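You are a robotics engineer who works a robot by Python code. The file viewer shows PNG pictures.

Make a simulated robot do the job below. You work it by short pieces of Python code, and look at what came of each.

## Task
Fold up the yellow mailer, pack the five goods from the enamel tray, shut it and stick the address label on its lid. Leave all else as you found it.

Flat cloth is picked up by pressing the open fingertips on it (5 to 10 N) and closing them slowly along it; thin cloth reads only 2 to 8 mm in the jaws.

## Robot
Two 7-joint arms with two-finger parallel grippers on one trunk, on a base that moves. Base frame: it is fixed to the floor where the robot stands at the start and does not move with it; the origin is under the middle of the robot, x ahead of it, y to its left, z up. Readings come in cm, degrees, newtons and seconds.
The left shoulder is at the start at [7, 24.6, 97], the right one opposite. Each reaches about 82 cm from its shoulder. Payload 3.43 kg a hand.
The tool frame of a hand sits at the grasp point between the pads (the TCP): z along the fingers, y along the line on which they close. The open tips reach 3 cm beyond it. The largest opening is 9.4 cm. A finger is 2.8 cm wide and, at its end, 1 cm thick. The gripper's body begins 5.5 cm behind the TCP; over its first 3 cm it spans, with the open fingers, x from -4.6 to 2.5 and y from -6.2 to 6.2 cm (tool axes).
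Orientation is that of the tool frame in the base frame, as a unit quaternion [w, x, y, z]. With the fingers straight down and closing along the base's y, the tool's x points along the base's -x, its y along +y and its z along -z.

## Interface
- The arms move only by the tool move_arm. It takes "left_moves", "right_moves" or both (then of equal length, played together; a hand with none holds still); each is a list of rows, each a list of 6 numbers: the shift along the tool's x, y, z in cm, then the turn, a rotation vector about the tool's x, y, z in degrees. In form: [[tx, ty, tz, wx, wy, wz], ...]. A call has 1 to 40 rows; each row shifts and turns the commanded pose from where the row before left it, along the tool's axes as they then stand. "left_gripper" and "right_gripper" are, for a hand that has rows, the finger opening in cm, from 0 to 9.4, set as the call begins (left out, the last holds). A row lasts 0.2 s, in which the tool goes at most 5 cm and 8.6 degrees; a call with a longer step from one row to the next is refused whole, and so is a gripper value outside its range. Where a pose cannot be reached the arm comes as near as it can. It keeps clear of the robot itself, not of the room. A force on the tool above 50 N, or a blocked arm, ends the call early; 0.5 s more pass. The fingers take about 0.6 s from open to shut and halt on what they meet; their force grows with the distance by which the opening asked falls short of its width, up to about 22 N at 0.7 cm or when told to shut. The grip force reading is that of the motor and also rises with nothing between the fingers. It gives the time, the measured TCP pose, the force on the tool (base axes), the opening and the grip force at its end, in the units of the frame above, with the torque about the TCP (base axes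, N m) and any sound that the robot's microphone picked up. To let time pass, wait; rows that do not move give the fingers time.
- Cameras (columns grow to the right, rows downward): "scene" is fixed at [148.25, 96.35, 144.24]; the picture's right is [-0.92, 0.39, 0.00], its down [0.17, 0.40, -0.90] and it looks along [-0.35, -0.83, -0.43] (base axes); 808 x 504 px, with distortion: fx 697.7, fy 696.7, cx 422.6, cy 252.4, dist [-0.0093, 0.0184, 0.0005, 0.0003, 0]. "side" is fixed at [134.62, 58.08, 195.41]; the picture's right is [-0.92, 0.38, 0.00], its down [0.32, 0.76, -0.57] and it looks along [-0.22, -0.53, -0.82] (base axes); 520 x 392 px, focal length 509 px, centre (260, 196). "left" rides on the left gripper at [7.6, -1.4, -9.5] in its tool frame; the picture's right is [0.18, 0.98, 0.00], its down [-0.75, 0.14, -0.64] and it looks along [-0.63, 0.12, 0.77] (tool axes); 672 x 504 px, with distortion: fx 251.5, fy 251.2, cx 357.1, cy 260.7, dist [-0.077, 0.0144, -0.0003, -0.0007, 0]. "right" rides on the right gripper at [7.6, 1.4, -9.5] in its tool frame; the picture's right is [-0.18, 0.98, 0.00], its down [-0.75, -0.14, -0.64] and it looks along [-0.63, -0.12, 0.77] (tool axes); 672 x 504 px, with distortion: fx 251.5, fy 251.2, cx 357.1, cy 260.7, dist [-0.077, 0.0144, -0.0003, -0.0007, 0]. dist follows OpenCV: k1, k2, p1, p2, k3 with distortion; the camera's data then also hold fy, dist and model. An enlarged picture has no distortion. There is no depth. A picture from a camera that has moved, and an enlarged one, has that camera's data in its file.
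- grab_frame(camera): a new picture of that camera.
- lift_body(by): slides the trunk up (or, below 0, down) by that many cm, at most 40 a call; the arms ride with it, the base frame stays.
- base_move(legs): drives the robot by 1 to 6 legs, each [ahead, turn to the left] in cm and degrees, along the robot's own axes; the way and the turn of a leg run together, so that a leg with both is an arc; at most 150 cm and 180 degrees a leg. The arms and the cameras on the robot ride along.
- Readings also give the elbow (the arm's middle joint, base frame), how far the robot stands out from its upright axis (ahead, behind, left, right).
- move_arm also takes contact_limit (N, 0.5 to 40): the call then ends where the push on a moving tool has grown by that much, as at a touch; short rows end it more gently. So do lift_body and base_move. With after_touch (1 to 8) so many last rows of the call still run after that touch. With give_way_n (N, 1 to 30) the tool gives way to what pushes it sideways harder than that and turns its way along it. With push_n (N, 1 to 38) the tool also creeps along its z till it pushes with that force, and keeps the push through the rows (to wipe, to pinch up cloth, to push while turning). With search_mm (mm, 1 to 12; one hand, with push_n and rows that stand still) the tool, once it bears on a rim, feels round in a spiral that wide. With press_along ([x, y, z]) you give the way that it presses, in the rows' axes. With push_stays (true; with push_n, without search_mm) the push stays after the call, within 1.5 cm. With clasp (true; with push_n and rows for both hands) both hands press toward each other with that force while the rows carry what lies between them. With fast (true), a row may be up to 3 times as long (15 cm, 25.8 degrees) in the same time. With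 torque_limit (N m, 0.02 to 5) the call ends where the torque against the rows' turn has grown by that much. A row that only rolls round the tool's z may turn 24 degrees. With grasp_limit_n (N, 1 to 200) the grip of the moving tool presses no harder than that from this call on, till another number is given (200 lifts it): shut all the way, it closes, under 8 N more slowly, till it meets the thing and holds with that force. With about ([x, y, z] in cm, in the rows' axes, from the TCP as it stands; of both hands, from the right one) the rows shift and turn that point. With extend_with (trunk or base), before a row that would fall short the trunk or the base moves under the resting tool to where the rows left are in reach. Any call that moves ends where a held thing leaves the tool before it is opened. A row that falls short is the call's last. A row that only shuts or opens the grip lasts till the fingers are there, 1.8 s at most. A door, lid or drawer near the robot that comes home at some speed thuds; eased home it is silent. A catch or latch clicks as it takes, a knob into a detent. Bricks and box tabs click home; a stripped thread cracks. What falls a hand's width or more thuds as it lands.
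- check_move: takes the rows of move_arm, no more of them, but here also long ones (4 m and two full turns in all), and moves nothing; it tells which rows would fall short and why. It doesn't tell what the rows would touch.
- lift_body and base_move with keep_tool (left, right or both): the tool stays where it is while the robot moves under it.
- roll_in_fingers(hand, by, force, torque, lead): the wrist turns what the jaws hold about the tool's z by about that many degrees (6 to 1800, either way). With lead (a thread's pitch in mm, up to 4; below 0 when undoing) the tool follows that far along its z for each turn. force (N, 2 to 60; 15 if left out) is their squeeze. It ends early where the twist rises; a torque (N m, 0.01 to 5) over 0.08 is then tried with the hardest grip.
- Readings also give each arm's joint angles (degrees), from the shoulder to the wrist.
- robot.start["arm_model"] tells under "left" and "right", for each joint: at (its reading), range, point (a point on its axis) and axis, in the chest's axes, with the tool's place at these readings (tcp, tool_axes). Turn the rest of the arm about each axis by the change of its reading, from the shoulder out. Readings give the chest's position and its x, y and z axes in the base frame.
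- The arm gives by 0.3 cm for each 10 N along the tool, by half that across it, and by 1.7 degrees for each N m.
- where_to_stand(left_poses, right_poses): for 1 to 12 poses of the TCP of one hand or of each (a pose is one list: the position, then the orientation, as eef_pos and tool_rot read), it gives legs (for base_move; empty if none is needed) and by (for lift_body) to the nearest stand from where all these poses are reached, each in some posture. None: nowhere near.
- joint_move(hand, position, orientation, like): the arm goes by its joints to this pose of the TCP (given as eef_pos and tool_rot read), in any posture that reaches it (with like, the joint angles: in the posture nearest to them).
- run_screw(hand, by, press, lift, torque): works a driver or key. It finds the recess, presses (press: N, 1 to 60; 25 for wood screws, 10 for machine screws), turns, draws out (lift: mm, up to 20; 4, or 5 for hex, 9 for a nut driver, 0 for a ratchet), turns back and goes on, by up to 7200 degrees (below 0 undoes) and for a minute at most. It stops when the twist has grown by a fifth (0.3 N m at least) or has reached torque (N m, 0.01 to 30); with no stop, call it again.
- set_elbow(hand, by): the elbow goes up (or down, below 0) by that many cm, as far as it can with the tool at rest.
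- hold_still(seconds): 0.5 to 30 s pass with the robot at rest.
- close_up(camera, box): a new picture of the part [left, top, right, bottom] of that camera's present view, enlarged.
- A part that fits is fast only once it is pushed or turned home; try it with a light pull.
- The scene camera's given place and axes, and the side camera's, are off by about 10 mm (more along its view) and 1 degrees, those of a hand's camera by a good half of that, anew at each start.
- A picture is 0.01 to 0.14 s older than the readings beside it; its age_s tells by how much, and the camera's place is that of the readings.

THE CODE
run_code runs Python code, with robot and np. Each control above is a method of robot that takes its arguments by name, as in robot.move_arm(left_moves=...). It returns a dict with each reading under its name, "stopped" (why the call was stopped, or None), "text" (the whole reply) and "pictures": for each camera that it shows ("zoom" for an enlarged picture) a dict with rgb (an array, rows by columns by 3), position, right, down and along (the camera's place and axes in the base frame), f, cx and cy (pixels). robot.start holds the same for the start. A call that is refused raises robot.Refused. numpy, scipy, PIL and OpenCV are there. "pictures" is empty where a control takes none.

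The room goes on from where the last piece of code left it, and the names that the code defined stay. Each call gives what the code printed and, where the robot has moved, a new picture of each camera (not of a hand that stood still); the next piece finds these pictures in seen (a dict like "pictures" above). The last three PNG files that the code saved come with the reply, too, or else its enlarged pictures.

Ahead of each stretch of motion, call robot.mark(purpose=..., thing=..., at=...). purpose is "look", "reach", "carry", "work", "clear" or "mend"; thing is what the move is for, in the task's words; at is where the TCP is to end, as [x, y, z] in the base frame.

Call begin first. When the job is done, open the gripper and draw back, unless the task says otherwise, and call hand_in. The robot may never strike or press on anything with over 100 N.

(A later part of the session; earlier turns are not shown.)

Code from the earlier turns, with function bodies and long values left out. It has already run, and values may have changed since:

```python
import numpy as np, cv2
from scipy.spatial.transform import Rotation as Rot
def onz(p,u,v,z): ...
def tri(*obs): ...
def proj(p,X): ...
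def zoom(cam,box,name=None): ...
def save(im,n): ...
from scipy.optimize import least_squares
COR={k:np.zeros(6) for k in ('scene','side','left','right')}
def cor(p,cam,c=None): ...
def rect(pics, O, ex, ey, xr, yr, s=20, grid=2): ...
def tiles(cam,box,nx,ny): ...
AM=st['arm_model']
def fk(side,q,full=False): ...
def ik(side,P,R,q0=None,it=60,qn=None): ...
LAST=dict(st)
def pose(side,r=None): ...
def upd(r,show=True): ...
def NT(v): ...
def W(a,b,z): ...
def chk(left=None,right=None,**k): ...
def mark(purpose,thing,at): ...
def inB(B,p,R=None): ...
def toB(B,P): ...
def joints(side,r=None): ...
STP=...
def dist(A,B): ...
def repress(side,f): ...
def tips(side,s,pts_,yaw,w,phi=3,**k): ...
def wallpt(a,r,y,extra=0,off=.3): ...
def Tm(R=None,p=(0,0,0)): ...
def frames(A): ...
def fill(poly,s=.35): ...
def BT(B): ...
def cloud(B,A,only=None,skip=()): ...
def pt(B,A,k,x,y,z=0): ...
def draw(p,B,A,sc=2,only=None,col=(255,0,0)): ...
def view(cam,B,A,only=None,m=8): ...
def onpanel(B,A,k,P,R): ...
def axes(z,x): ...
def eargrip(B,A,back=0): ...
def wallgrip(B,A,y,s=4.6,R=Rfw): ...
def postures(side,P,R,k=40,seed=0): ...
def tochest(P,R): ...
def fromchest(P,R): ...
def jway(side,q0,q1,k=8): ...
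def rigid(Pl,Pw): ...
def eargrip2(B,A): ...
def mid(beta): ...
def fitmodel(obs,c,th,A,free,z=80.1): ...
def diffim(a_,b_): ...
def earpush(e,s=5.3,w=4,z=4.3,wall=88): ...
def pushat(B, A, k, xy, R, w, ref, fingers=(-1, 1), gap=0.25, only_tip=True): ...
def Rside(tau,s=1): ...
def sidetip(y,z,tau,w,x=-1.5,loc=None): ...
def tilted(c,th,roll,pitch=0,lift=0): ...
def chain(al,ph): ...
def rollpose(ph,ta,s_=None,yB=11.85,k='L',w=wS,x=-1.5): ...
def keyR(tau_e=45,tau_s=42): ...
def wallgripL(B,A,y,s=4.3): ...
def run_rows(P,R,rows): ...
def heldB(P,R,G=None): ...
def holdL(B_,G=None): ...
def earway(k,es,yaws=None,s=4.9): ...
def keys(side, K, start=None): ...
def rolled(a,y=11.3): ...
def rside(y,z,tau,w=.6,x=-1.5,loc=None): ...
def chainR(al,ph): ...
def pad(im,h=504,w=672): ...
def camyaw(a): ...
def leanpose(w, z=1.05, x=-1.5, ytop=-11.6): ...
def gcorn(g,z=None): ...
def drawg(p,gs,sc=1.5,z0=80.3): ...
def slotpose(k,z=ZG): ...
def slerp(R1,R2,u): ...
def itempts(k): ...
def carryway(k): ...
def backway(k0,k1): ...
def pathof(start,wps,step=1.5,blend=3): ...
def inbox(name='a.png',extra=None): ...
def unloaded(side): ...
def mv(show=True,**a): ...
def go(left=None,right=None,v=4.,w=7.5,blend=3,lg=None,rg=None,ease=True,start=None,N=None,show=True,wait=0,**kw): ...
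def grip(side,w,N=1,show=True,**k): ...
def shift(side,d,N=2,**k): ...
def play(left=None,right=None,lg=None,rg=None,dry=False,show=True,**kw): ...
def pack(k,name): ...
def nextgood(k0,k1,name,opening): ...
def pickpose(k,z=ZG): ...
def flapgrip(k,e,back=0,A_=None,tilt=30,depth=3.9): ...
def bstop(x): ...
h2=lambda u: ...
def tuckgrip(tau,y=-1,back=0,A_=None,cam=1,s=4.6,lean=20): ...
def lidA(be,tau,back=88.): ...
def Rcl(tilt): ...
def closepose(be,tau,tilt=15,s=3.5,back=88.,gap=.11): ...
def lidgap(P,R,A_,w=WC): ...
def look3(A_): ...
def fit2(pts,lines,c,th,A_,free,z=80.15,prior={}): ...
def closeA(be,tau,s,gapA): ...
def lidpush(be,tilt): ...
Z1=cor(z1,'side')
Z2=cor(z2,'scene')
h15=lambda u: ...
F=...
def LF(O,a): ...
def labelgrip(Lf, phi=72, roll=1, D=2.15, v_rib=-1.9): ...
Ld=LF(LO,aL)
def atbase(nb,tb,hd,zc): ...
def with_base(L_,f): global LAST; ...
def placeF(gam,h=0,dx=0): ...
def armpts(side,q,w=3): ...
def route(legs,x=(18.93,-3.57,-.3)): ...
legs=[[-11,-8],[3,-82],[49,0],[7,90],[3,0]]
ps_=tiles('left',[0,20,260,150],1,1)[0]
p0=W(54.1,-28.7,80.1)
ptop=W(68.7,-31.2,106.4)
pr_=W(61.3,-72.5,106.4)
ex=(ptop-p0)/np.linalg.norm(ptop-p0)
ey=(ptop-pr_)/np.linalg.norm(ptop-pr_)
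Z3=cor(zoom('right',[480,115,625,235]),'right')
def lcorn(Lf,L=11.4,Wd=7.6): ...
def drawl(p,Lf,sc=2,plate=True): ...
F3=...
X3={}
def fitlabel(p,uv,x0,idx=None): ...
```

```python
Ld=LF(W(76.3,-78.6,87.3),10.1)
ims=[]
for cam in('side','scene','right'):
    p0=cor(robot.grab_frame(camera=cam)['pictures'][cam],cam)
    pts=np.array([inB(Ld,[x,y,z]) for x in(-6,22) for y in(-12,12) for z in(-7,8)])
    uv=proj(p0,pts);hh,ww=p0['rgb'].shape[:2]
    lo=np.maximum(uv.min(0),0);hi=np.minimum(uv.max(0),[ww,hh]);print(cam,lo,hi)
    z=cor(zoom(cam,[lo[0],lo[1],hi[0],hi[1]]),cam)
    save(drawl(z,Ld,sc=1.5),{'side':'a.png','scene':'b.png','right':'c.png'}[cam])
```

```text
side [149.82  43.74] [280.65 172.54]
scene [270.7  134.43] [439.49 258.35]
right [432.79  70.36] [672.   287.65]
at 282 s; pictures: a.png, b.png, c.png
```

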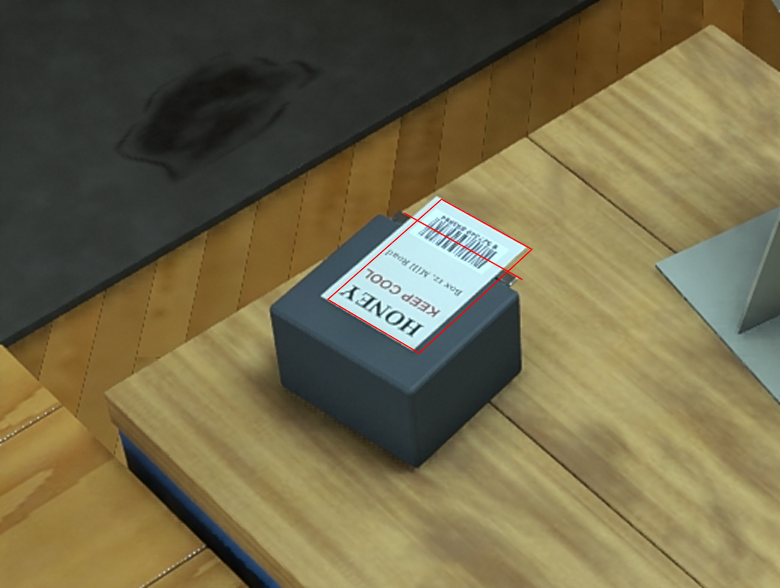

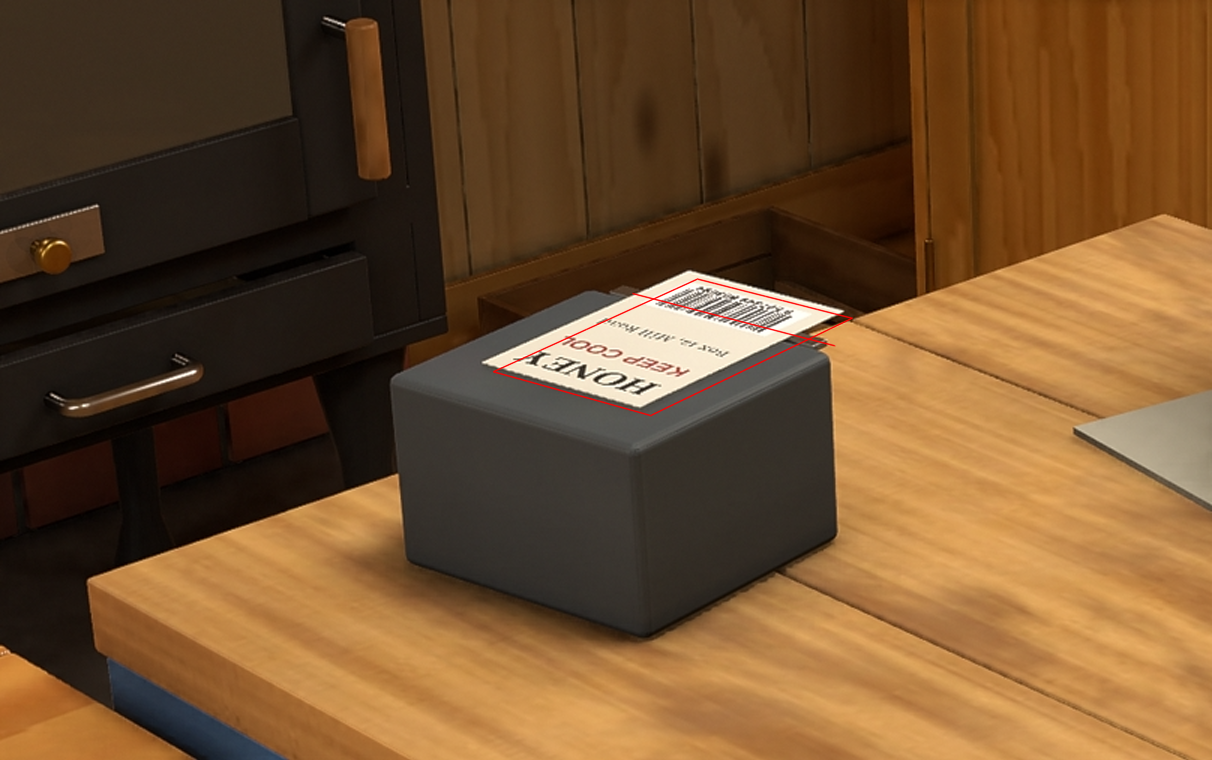

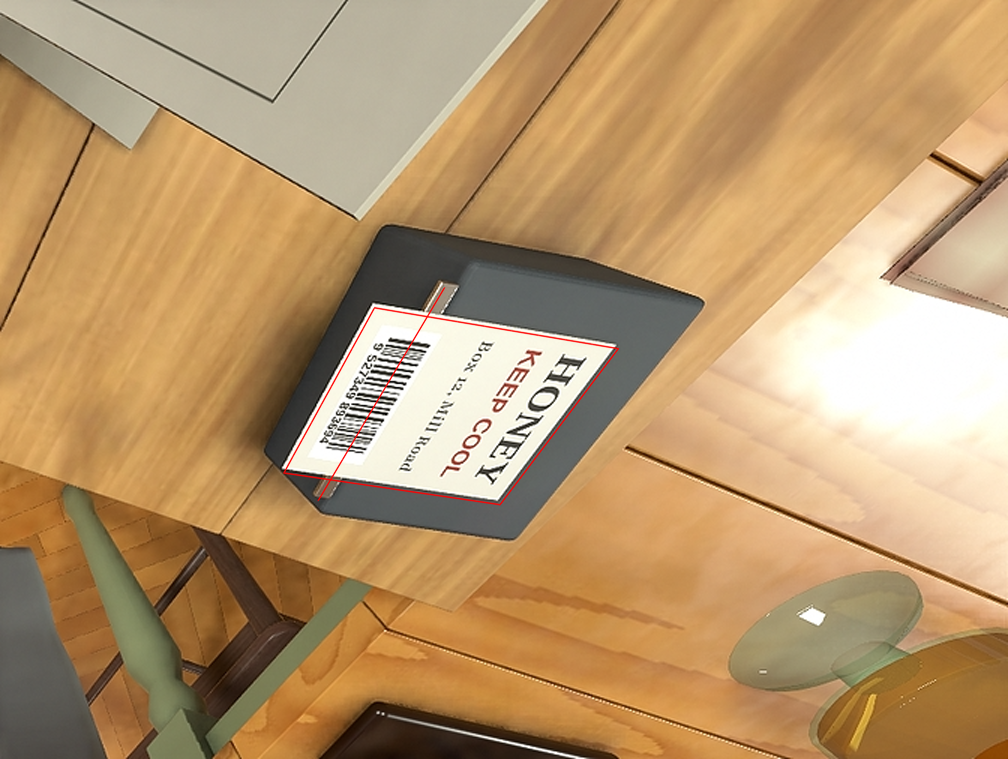

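```python
G=labelgrip(Ld)
print('grip',NT(G[0]),np.round([NT(G[1][:,i]) for i in range(3)],2))
for zc in(120.7,112,108,104):
    L_=dict(LAST);L_['chest position']=list(np.array(LAST['chest position'])+[0,0,zc-120.74])
    qs=with_base(L_,lambda:postures('right',*G,k=60))
    print(zc,len(qs))
    for q in qs[::max(1,len(qs)//7)]:
        ps=fk('right',q,True)[2];C=np.array(L_['chest axes']).T;cp=np.array(L_['chest position'])
        print('   ',np.round(q).astype(int).tolist(),'elbow',NT(cp+C@ps[3]).round(0),'wrist',NT(cp+C@ps[5]).round(0))
print(np.array(AM['right']['range']))
save(robot.grab_frame(camera='side')['pictures']['side']['rgb'],'a.png');save(robot.grab_frame(camera='scene')['pictures']['scene']['rgb'],'b.png');save(robot.grab_frame(camera='right')['pictures']['right']['rgb'],'c.png')
```

```text
grip [ 76.51 -80.37  87.3 ] [[-0.99  0.14  0.  ]
 [ 0.    0.    1.  ]
 [ 0.14  0.99  0.  ]]
120.7 0
112 43
    [51, -6, -121, 47, -71, -160, 59] elbow [ 46. -82.  95.] wrist [ 74. -99.  87.]
    [82, -3, -47, 47, -162, -154, 24] elbow [ 51. -84. 106.] wrist [ 74. -99.  87.]
    [91, 13, -9, 48, 135, -125, -3] elbow [ 50. -90. 109.] wrist [ 74. -99.  87.]
    [88, 29, 27, 47, 90, -105, -10] elbow [ 48. -96. 108.] wrist [ 74. -99.  87.]
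    [80, 37, 53, 48, 62, -97, -7] elbow [ 46. -98. 106.] wrist [ 74. -99.  87.]
    [68, 41, 82, 47, 37, -93, -1] elbow [ 44. -99. 103.] wrist [ 74. -99.  87.]
    [91, 20, 5, 47, -142, 116, 95] elbow [ 50. -92. 109.] wrist [ 74. -99.  87.]
    [68, 41, 82, 47, 162, 93, 124] elbow [ 44. -99. 103.] wrist [ 74. -99.  87.]
108 41
    [49, -7, -129, 56, -58, -162, 71] elbow [ 46. -81.  90.] wrist [ 74. -99.  87.]
    [90, -5, -44, 56, -162, -159, 28] elbow [ 51. -83. 106.] wrist [ 74. -99.  87.]
    [99, 12, -12, 56, 137, -127, -2] elbow [ 51. -89. 109.] wrist [ 74. -99.  87.]
    [99, 24, 9, 56, 106, -111, -10] elbow [ 49. -94. 109.] wrist [ 74. -99.  87.]
    [90, 39, 45, 56, 66, -95, -8] elbow [ 46. -99. 106.] wrist [ 74. -99.  87.]
    [86, 42, 54, 56, 57, -92, -7] elbow [  45. -100.  105.] wrist [ 74. -99.  87.]
    [89, -6, -47, 56, -122, 162, 67] elbow [ 51. -82. 105.] wrist [ 74. -99.  87.]
    [96, 32, 26, 56, -158, 102, 106] elbow [ 48. -97. 108.] wrist [ 74. -99.  87.]
    [72, 46, 83, 56, 162, 88, 129] elbow [  43. -101.  101.] wrist [ 74. -99.  87.]
104 41
    [49, -7, -134, 62, -52, -162, 79] elbow [ 46. -81.  86.] wrist [ 74. -99.  87.]
    [102, 2, -27, 62, 162, -142, 10] elbow [ 51. -85. 108.] wrist [ 74. -99.  87.]
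    [107, 19, -1, 62, 117, -116, -7] elbow [ 49. -92. 109.] wrist [ 74. -99.  87.]
    [103, 34, 25, 62, 84, -99, -10] elbow [ 47. -98. 107.] wrist [ 74. -99.  87.]
    [94, 44, 49, 62, 59, -90, -6] elbow [  45. -101.  104.] wrist [ 74. -99.  87.]
    [86, 47, 65, 62, 45, -87, -2] elbow [  44. -102.  101.] wrist [ 74. -99.  87.]
    [97, -6, -42, 62, -128, 162, 67] elbow [ 51. -82. 105.] wrist [ 74. -99.  87.]
    [103, 34, 25, 62, -157, 99, 109] elbow [ 47. -98. 107.] wrist [ 74. -99.  87.]
    [76, 49, 84, 62, 162, 85, 135] elbow [  42. -103.   98.] wrist [ 74. -99.  87.]
[[ -66.  170.]
 [ -23.  147.]
 [-147.  147.]
 [   2.  144.]
 [-164.  164.]
 [-164.  164.]
 [-172.  172.]]
at 282 s; pictures: a.png, b.png, c.png
```

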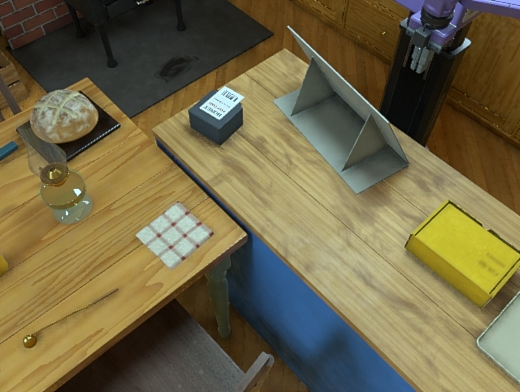

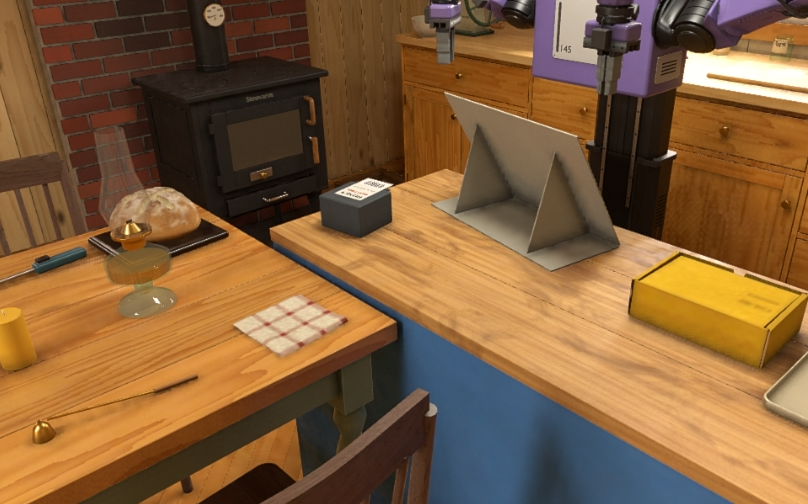

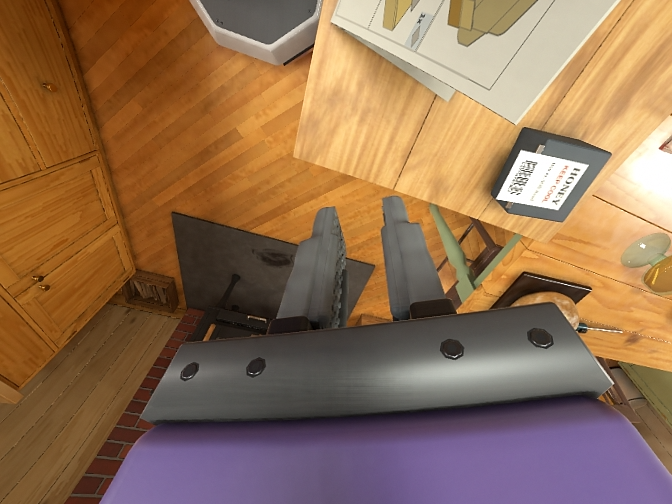

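```python
DZ=12.
def pre(G,back=6.,out=1.0,up=0.): 
    return G[0]-back*G[1][:,2]-out*Ld[1][:,0]+[0,0,up],G[1]
Pp,Rp=pre(G,6,1.0,DZ)
print('pre',NT(Pp))
C=np.array(LAST['chest axes']).T;cp=np.array(LAST['chest position'])
q0=np.array(LAST['right_joint angles'])
for qg in([86,42,54,56,57,-92,-7],[96,32,26,56,85,-100,-10],[75,46,80,56,35,-88,0]):
    q1,ep,er=ik('right',C.T@(Pp-cp),C.T@Rp,qg)
    print(np.round(q1).astype(int).tolist(),round(ep,2),round(er,2))
    a_,b_=pose('right')[0],Pp
    for u in np.linspace(0,1,11):
        q=q0+(q1-q0)*u;P,R=fromchest(*fk('right',q));pts=armpts('right',q)@C.T+cp
        e=(b_-a_)/np.linalg.norm(b_-a_);s_=np.clip((P-a_)@e,0,np.linalg.norm(b_-a_))
        print('   %.1f'%u,NT(P).round(0),'z',NT(R[:,2]).round(2),'off line %.1f'%np.linalg.norm(P-a_-s_*e),'stand %.1f'%dist(pts,STP),'min z %.1f'%pts[:,2].min())
Lp=armpts('left',LAST['left_joint angles'],1)@C.T+cp
for dz in(0,6,12,15):print('L vs stand',dz,round(dist(Lp-[0,0,dz],STP),1))
```

```text
pre [ 74.7  -86.49  99.3 ]
[84, 46, 55, 52, 59, -102, -2] 0.0 0.02
   0.0 [ 54. -80. 114.] z [ 0. -0. -1.] off line 0.2 stand 9.0 min z 111.0
   0.1 [ 63. -79. 113.] z [ 0.24  0.11 -0.96] off line 4.8 stand 6.5 min z 109.1
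   0.2 [ 71. -80. 112.] z [ 0.47  0.21 -0.86] off line 9.2 stand 10.0 min z 108.1
   0.3 [ 78. -81. 112.] z [ 0.65  0.28 -0.7 ] off line 12.9 stand 13.6 min z 107.8
   0.4 [ 83. -82. 112.] z [ 0.79  0.35 -0.51] off line 15.8 stand 16.1 min z 108.0
   0.5 [ 86. -83. 112.] z [ 0.85  0.43 -0.31] off line 17.6 stand 17.0 min z 108.3
   0.6 [ 88. -84. 111.] z [ 0.84  0.53 -0.13] off line 18.0 stand 17.0 min z 107.0
   0.7 [ 87. -84. 110.] z [0.75 0.66 0.01] off line 16.5 stand 16.5 min z 104.9
   0.8 [ 84. -85. 107.] z [0.6  0.79 0.08] off line 12.9 stand 16.5 min z 101.1
   0.9 [ 80. -85. 104.] z [0.39 0.92 0.07] off line 7.3 stand 18.2 min z 97.6
   1.0 [ 75. -86.  99.] z [ 0.14  0.99 -0.  ] off line 0.0 stand 17.0 min z 94.4
[93, 38, 27, 52, 85, -110, -5] 0.01 0.02
   0.0 [ 54. -80. 114.] z [ 0. -0. -1.] off line 0.2 stand 9.0 min z 111.0
   0.1 [ 62. -79. 112.] z [ 0.19  0.12 -0.97] off line 4.0 stand 5.4 min z 108.0
   0.2 [ 70. -79. 109.] z [ 0.39  0.22 -0.9 ] off line 7.2 stand 8.0 min z 105.5
   0.3 [ 76. -80. 108.] z [ 0.56  0.3  -0.77] off line 9.6 stand 11.1 min z 103.6
   0.4 [ 82. -81. 106.] z [ 0.71  0.36 -0.61] off line 11.3 stand 13.0 min z 102.5
   0.5 [ 85. -83. 106.] z [ 0.8   0.43 -0.42] off line 12.9 stand 14.3 min z 102.0
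   0.6 [ 87. -84. 105.] z [ 0.82  0.52 -0.24] off line 13.7 stand 15.1 min z 101.7
   0.7 [ 86. -85. 105.] z [ 0.77  0.64 -0.08] off line 13.0 stand 15.6 min z 100.2
   0.8 [ 84. -85. 104.] z [0.63 0.78 0.02] off line 10.4 stand 16.4 min z 98.4
   0.9 [ 80. -86. 102.] z [0.42 0.91 0.05] off line 6.0 stand 18.4 min z 96.1
   1.0 [ 75. -86.  99.] z [ 0.14  0.99 -0.  ] off line 0.0 stand 17.0 min z 94.4
[71, 50, 81, 52, 39, -99, 4] 0.0 0.02
   0.0 [ 54. -80. 114.] z [ 0. -0. -1.] off line 0.2 stand 9.0 min z 111.0
   0.1 [ 63. -79. 114.] z [ 0.28  0.11 -0.95] off line 5.8 stand 7.0 min z 110.0
   0.2 [ 72. -80. 114.] z [ 0.53  0.21 -0.82] off line 11.2 stand 11.5 min z 110.2
   0.3 [ 79. -80. 115.] z [ 0.72  0.28 -0.63] off line 16.1 stand 15.4 min z 111.3
   0.4 [ 84. -81. 116.] z [ 0.84  0.35 -0.41] off line 19.8 stand 18.5 min z 112.7
   0.5 [ 87. -83. 117.] z [ 0.88  0.44 -0.19] off line 21.9 stand 19.3 min z 113.1
   0.6 [ 88. -83. 116.] z [ 0.84  0.54 -0.01] off line 22.1 stand 18.8 min z 111.5
   0.7 [ 87. -84. 114.] z [0.74 0.67 0.11] off line 19.9 stand 17.6 min z 107.5
   0.8 [ 85. -84. 111.] z [0.58 0.8  0.14] off line 15.4 stand 16.8 min z 103.2
   0.9 [ 80. -85. 106.] z [0.37 0.92 0.1 ] off line 8.6 stand 18.1 min z 98.8
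   1.0 [ 75. -86.  99.] z [ 0.14  0.99 -0.  ] off line 0.0 stand 17.0 min z 94.4
L vs stand 0 13.1
L vs stand 6 10.2
L vs stand 12 7.3
L vs stand 15 5.8
at 282 s; pictures: none, as the robot has not moved
```

```python
def quat(R):
    q=Rot.from_matrix(R).as_quat();return [float(q[3]),float(q[0]),float(q[1]),float(q[2])]
q1,ep,er=ik('right',C.T@(Pp-cp),C.T@Rp,[88,43,45,52,68,-105,-3]);print(np.round(q1))
mark('reach','address label',G[0])
r=upd(robot.joint_move(hand='right',position=[float(x) for x in Pp],orientation=quat(Rp),like=[float(x) for x in q1]))
CMD={s:pose(s) for s in('left','right')}
print(r['text'])
```

```text
[  88.   44.   44.   52.   68. -104.   -4.]
t 287.1 stopped: None
  L NT [ 53.4  -35.93 113.76] F [-0.06  0.13  0.  ] w 0.72 g 0.0 q [140, 64, 61, 128, -28, -111, 95]
  R NT [ 74.71 -86.5   99.29] F [-0.08 -0.5  -0.5 ] w 2.36 g 0.0 q [88, 45, 46, 53, 66, -103, -4]
time: 287.1
left_eef_pos: [62.47, -15.5, 113.76]
left_tool_rot: [0.001, -0.169, 0.986, 0.0]
left_ft_force: [-0.1, 0.1, 0.0]
left_wrist_torque: [0.0, -0.02, 0.02]
left_gripper_width: 0.72
left_grasp_force: 0.0
left_joint angles: [139.7, 64.5, 60.8, 128.5, -28.3, -110.9, 95.2]
left_elbow: [35.07, 3.91, 130.75]
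right_eef_pos: [99.79, -55.73, 99.29]
right_tool_rot: [-0.074, -0.075, 0.704, 0.703]
right_ft_force: [0.1, -0.5, -0.5]
right_wrist_torque: [0.01, -0.02, 0.0]
right_gripper_width: 2.36
right_grasp_force: 0.0
right_joint angles: [88.2, 44.8, 45.6, 52.7, 66.0, -103.2, -3.6]
right_elbow: [76.21, -80.26, 117.72]
trunk travel left (down, up): [-78.8, 5.2]
robot x, y, heading: [34.56, -48.15, 19.0]
stands out: [63.1, 27.2, 56.9, 52.6]
chest position: [34.67, -48.83, 120.49]
chest axes: [[0.945, 0.3269, -0.0002], [-0.3269, 0.945, 0.0], [0.0001, 0.0001, 1.0]]
stops so far: 1
at 287 s; pictures: scene, right, side
```

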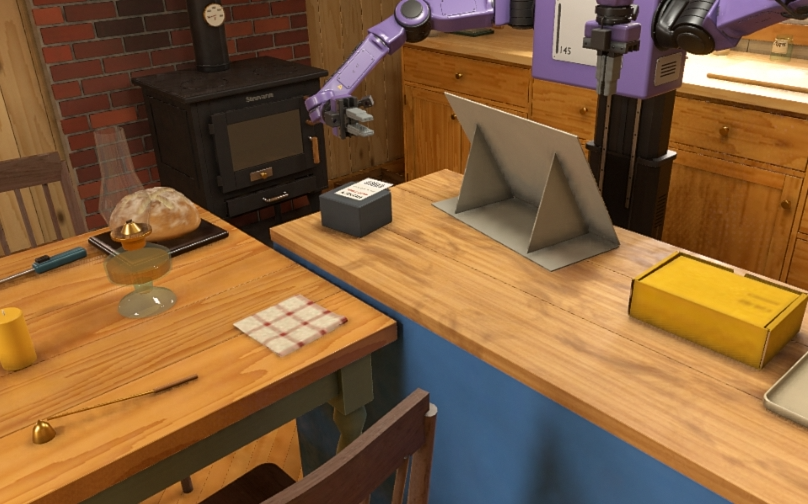

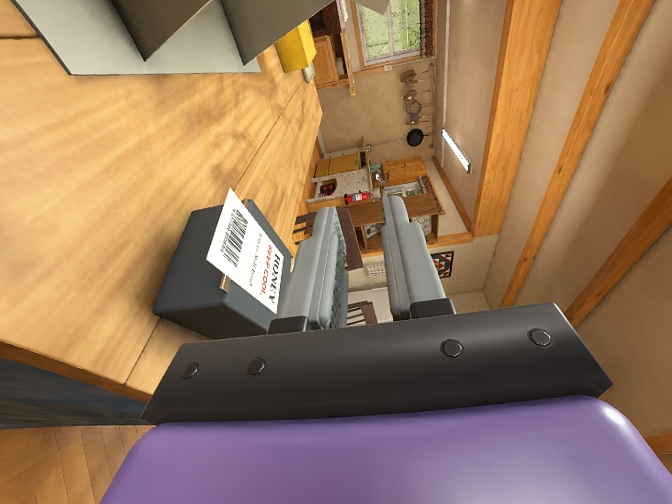

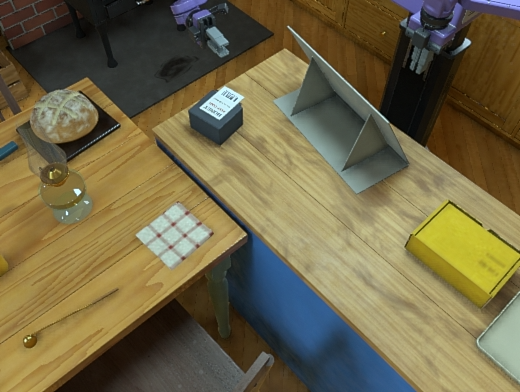

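```python
pz1=cor(zoom('right',[170,170,330,330]),'right')
save(drawl(pz1,Ld,sc=2),'a.png');print(pz1['rgb'].shape)
print((proj(pz1,lcorn(Ld))+.5)*2-.5)
```

```text
(506, 672, 3)
[[361.59 575.15]
 [524.27 121.46]
 [877.92 556.33]
 [827.91 915.86]]
at 287 s; pictures: a.png
```

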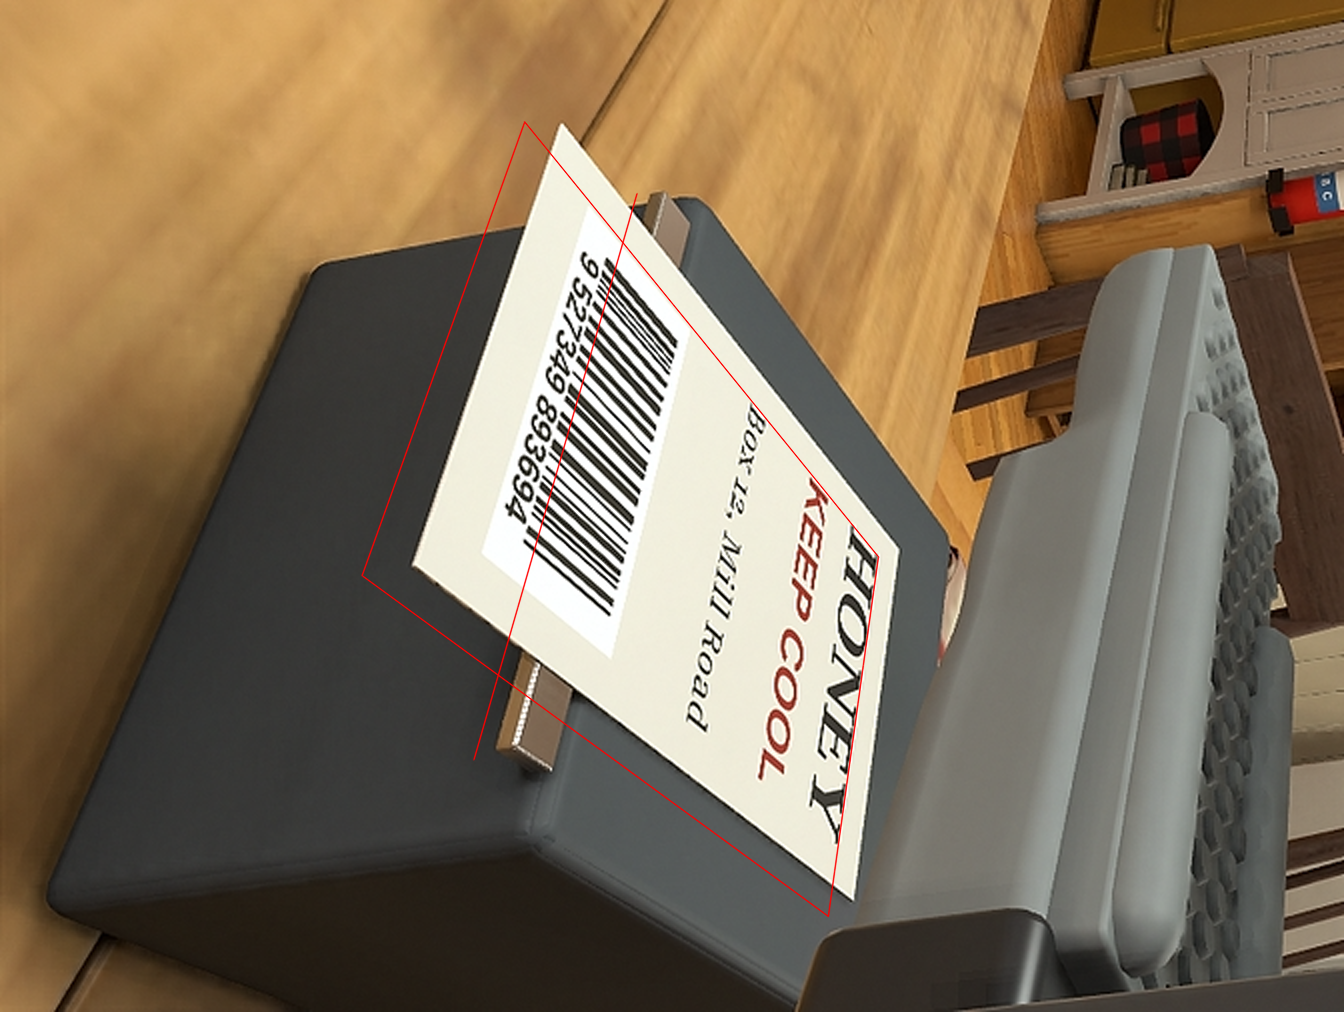

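```python
uv=h2(np.array([[412,565],[562,122],[899,549],[854,899]],float))
x,e=fitlabel(pz1,uv,[76.3,-78.6,87.3,10]);print(x.round(2),e)
print(COR['right'])
# finger tips in this picture (check of the camera bias)
P,R=pose('right');w=2.36
for s in(-1,1):
    print(s,((proj(pz1,np.array([P+R@np.array([xx,s*w/2,3]) for xx in(1.4,0,-1.4)]))+.5)*2-.5).round(0).tolist())
```

```text
[ 76.62 -78.18  87.53  10.32] 0.7258833118123107
[-0.39  0.02  0.9   0.61 -0.3  -0.06]
-1 [[1214.0, 229.0], [1251.0, 369.0], [1284.0, 492.0]]
1 [[1491.0, 180.0], [1511.0, 326.0], [1529.0, 454.0]]
at 287 s; pictures: none, as the robot has not moved
```

```python
Ld=LF(W(76.5,-78.4,87.5),10.2);G=labelgrip(Ld)
mark('reach','address label',G[0])
r=upd(robot.lift_body(by=-11.8));CMD={s:pose(s) for s in('left','right')}
print(LAST['chest position'])
pz2=cor(zoom('right',[260,130,440,330]),'right')
save(drawl(pz2,Ld,sc=2),'a.png');print(pz2['rgb'].shape)
print((proj(pz2,lcorn(Ld))+.5)*2-.5)
```

```text
t 289.0 stopped: None
  L NT [ 53.66 -35.8  102.06] F [ 0.28 -0.1   0.  ] w 0.72 g 0.0 q [139, 65, 61, 129, -29, -110, 95]
  R NT [ 74.81 -86.54  87.65] F [ 0.68 -0.46 -0.6 ] w 2.36 g 0.1 q [88, 44, 44, 52, 68, -104, -4]
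[34.67, -48.67, 109.2]
(506, 672, 3)
[[751.24 538.1 ]
 [718.78 169.75]
 [800.47 579.49]
 [834.02 876.55]]
at 289 s; pictures: scene, right, left, side, a.png
```

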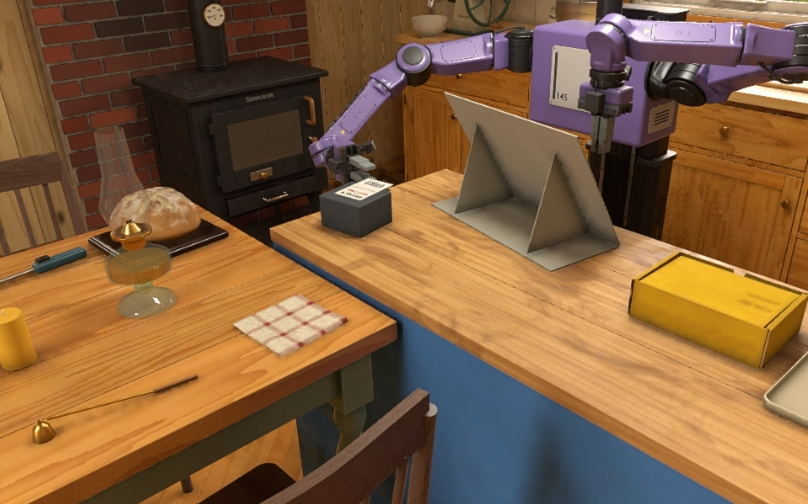

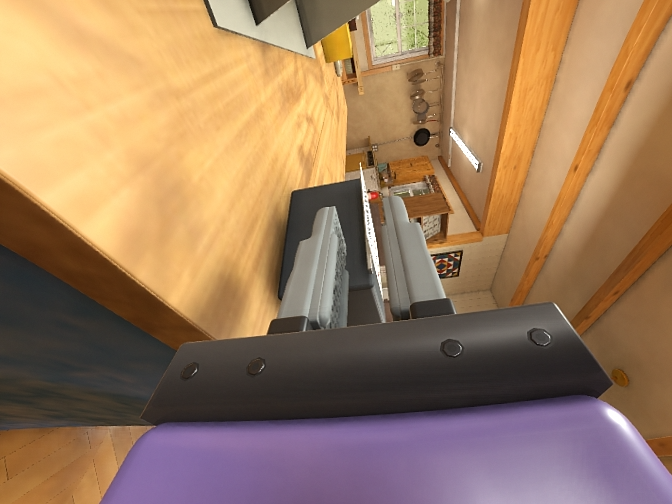

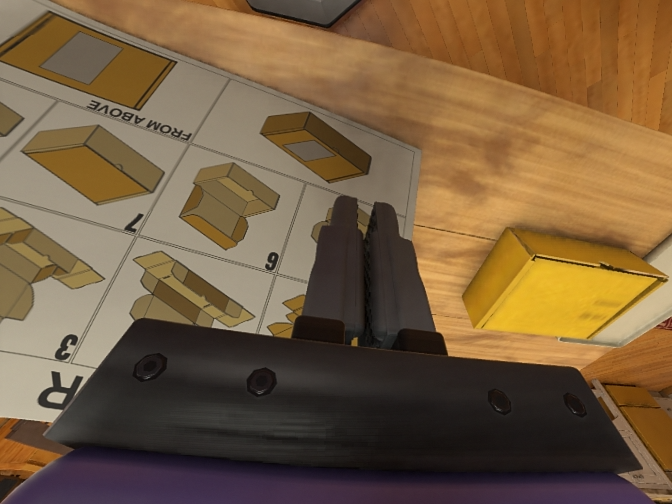

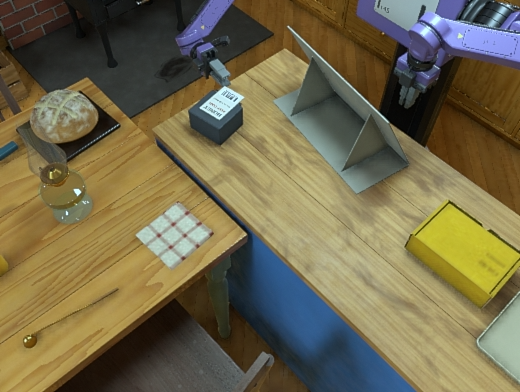

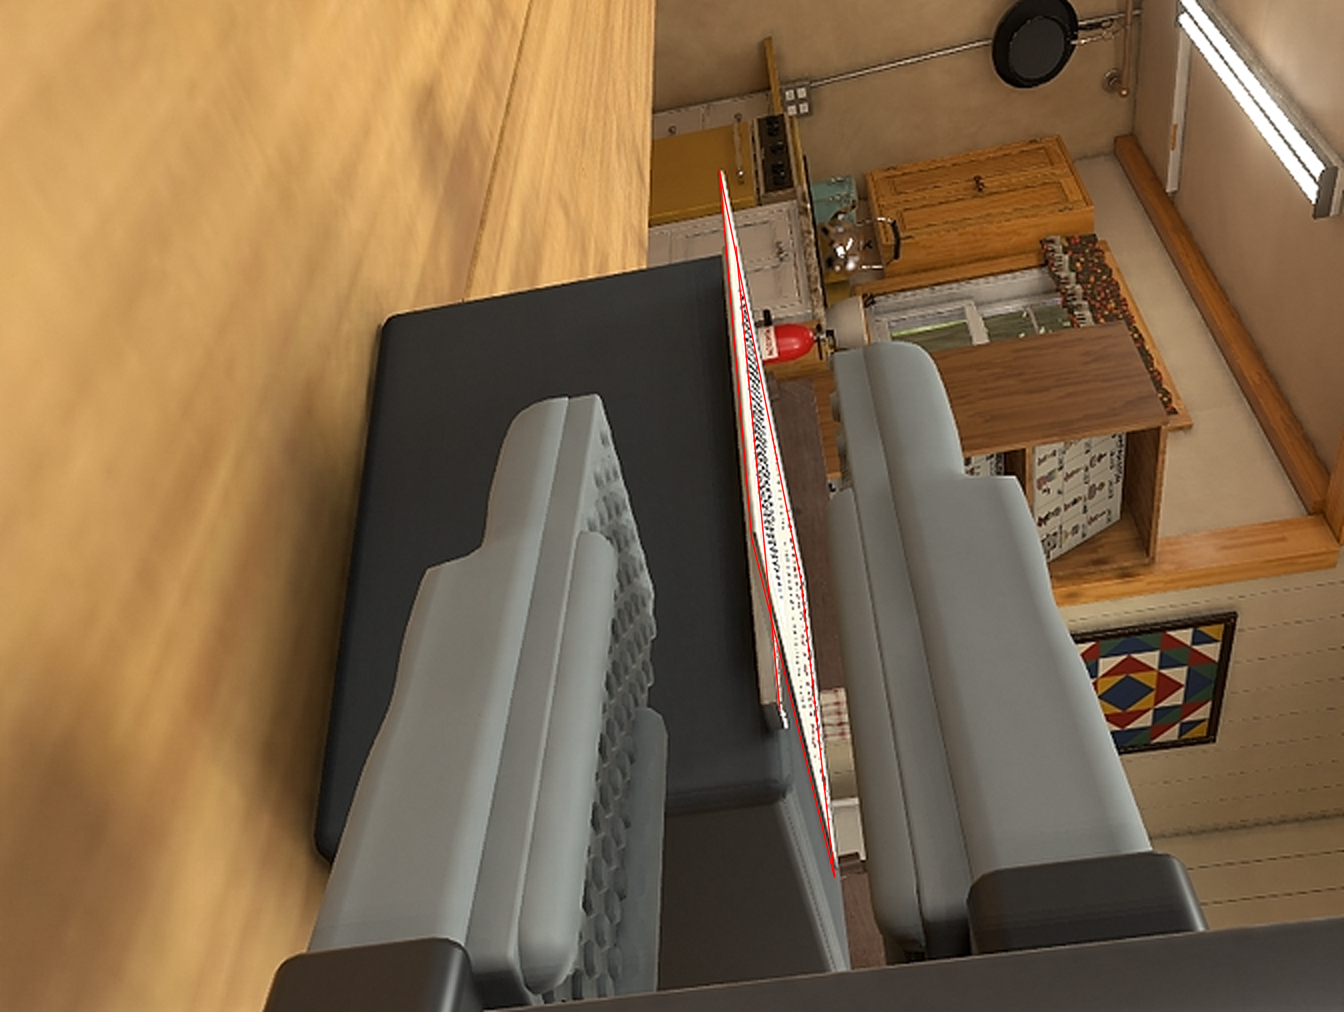

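```python
P,R=pose('right');w=2.36
for s in(-1,1):
    print(s,((proj(pz2,np.array([P+R@np.array([xx,s*w/2,zz]) for xx,zz in((1.4,3),(0,3),(-1.4,3),(1.4,.3),(-1.4,.3))]))+.5)*2-.5).round(0).tolist())
def ray(p,uv):
    d=p['right']*(uv[0]-p['cx'])/p['f']+p['down']*(uv[1]-p['cy'])/p['f']+p['along'];return d/np.linalg.norm(d)
for nm,uv in(('low tip',(598,396)),('up tip',(834,351)),('low rib',(613,545)),('up rib',(828,500)),('low far rib',(665,722))):
    d=R.T@ray(pz2,h2(np.array(uv,float)));o=R.T@(pz2['position']-P)
    xx=-1.3 if 'far' in nm else 1.3
    print(nm,(o+d*(xx-o[0])/d[0]).round(2))
o=R.T@(pz2['position']-P);print(o)
print('label corners in tool',np.round([R.T@(c_-P) for c_ in lcorn(Ld)],2))
uv2=h2(np.array([[754,532],[722,171],[834,872]],float))
for i,u in zip((0,1,3),uv2):
    o1=pz1['position'];d1=ray(pz1,uv[i] if False else h2(np.array([[412,565],[562,122],[899,549],[854,899]],float))[i]);o2=pz2['position'];d2=ray(pz2,u)
    s=np.linalg.lstsq(np.c_[d1,-d2],o2-o1,rcond=None)[0];print(i,NT(o1+d1*s[0]),NT(o2+d2*s[1]),NT(lcorn(Ld)[i]))
```

```text
-1 [[605.0, 395.0], [636.0, 508.0], [662.0, 608.0], [584.0, 540.0], [654.0, 769.0]]
1 [[832.0, 355.0], [849.0, 474.0], [863.0, 577.0], [856.0, 497.0], [888.0, 737.0]]
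low tip [ 1.3 -1.3  3.2]
up tip [1.3  1.21 3.29]
low rib [ 1.3  -0.95  0.31]
up rib [1.3  0.94 0.48]
low far rib [-1.3  -1.06  0.87]
[ 7.07  1.03 -8.65]
label corners in tool [[ -1.74  -0.14   4.68]
 [  0.61  -0.11  11.9 ]
 [-10.23  -0.13  15.43]
 [-12.58  -0.16   8.2 ]]
0 [ 77.28 -81.94  87.53] [ 77.27 -81.92  87.53] [ 77.17 -82.14  87.5 ]
1 [ 75.94 -74.44  87.53] [ 75.96 -74.44  87.53] [ 75.83 -74.66  87.5 ]
3 [ 88.58 -79.8   87.5 ] [ 88.62 -79.86  87.5 ] [ 88.39 -80.12  87.5 ]
at 289 s; pictures: none, as the robot has not moved
```

```python
Ld=LF(W(76.58,-78.22,87.52),10.3)
def onplane(p,uv,z):
    d=ray(p,uv);return p['position']+d*(z-p['position'][2])/d[2]
for nm,u,z in(('plate front right top',(512,742),87.45),('plate back right top',(552,768),87.45),('plate front left top',(664,192),87.45),('block corner',(535,845),87.3)):
    print(nm,toB(Ld,onplane(pz1,h2(np.array(u,float)),z)).round(2))
G=labelgrip(Ld,D=2.1);print(NT(G[0]))
print('tips in label frame',[toB(Ld,G[0]+G[1]@np.array(q)).round(2).tolist() for q in([-1.4,0,3],[1.4,0,3],[-1.15,0,.3],[-1.15,0,-1.6],[1.15,0,.3])])
chk(right=[G],v=1.5)
```

```text
plate front right top [ 2.41 -4.92 -0.07]
plate back right top [ 3.22 -4.91 -0.07]
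plate front left top [ 2.46  4.94 -0.07]
block corner [ 3.45 -5.87 -0.22]
[ 76.74 -80.    87.52]
tips in label frame [[2.1, 0.64, 0.0], [-0.56, 1.5, 0.0], [1.03, -1.85, 0.0], [0.44, -3.66, 0.0], [-1.16, -1.14, 0.0]]
every row is in reach
at 289 s; pictures: scene, side
```

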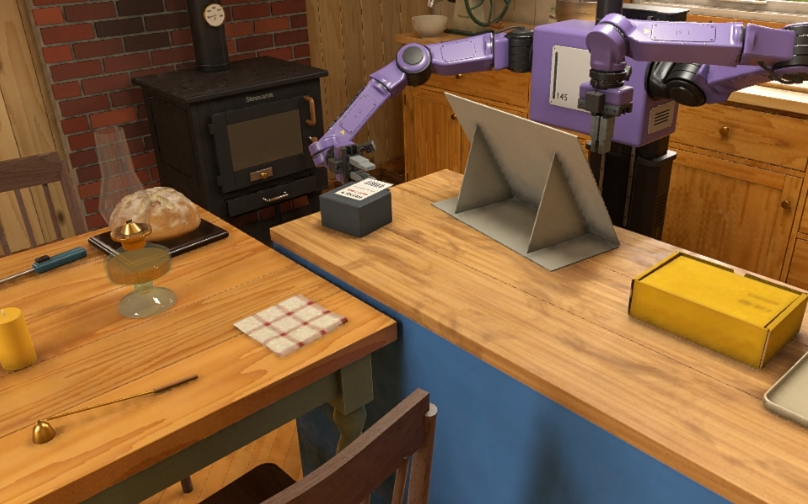

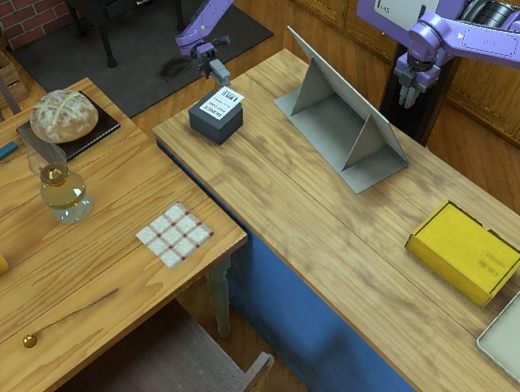

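```python
G=labelgrip(Ld,D=2.1,v_rib=-2.15)
mark('reach','address label',G[0])
r=go(right=[G],v=1.5)
P,R=pose('right')
print('tips in label frame',[toB(Ld,P+R@np.array(q)).round(2).tolist() for q in([-1.4,0,3],[1.4,0,3],[-1.15,0,.3],[-1.15,0,-1.6],[1.15,0,.3])])
pz3=cor(zoom('right',[280,150,440,340]),'right');save(drawl(pz3,Ld,sc=2),'a.png')
for cam,nm in(('side','b.png'),('scene','c.png')):
    p0=cor(robot.grab_frame(camera=cam)['pictures'][cam],cam);u=proj(p0,Ld[0][None])[0];h_=33 if cam=='side' else 42
    save(cv2.resize(zoom(cam,[u[0]-h_*1.33,u[1]-h_,u[0]+h_*1.33,u[1]+h_])['rgb'],None,fx=2,fy=2,interpolation=cv2.INTER_CUBIC),nm)
```

```text
t 290.6 stopped: None
  L NT [ 53.63 -35.88 101.97] F [-0.44 -0.05  0.6 ] w 0.72 g 0.0 q [139, 65, 60, 129, -30, -110, 95]
  R NT [ 76.61 -80.27  87.39] F [ 0.17  0.47 -0.5 ] w 2.36 g 0.0 q [88, 38, 45, 53, 68, -96, -8]
tips in label frame [[1.92, 0.4, -0.13], [-0.74, 1.26, -0.11], [0.84, -2.09, -0.14], [0.26, -3.9, -0.14], [-1.34, -1.38, -0.12]]
at 291 s; pictures: scene, right, side, a.png, b.png, c.png
```

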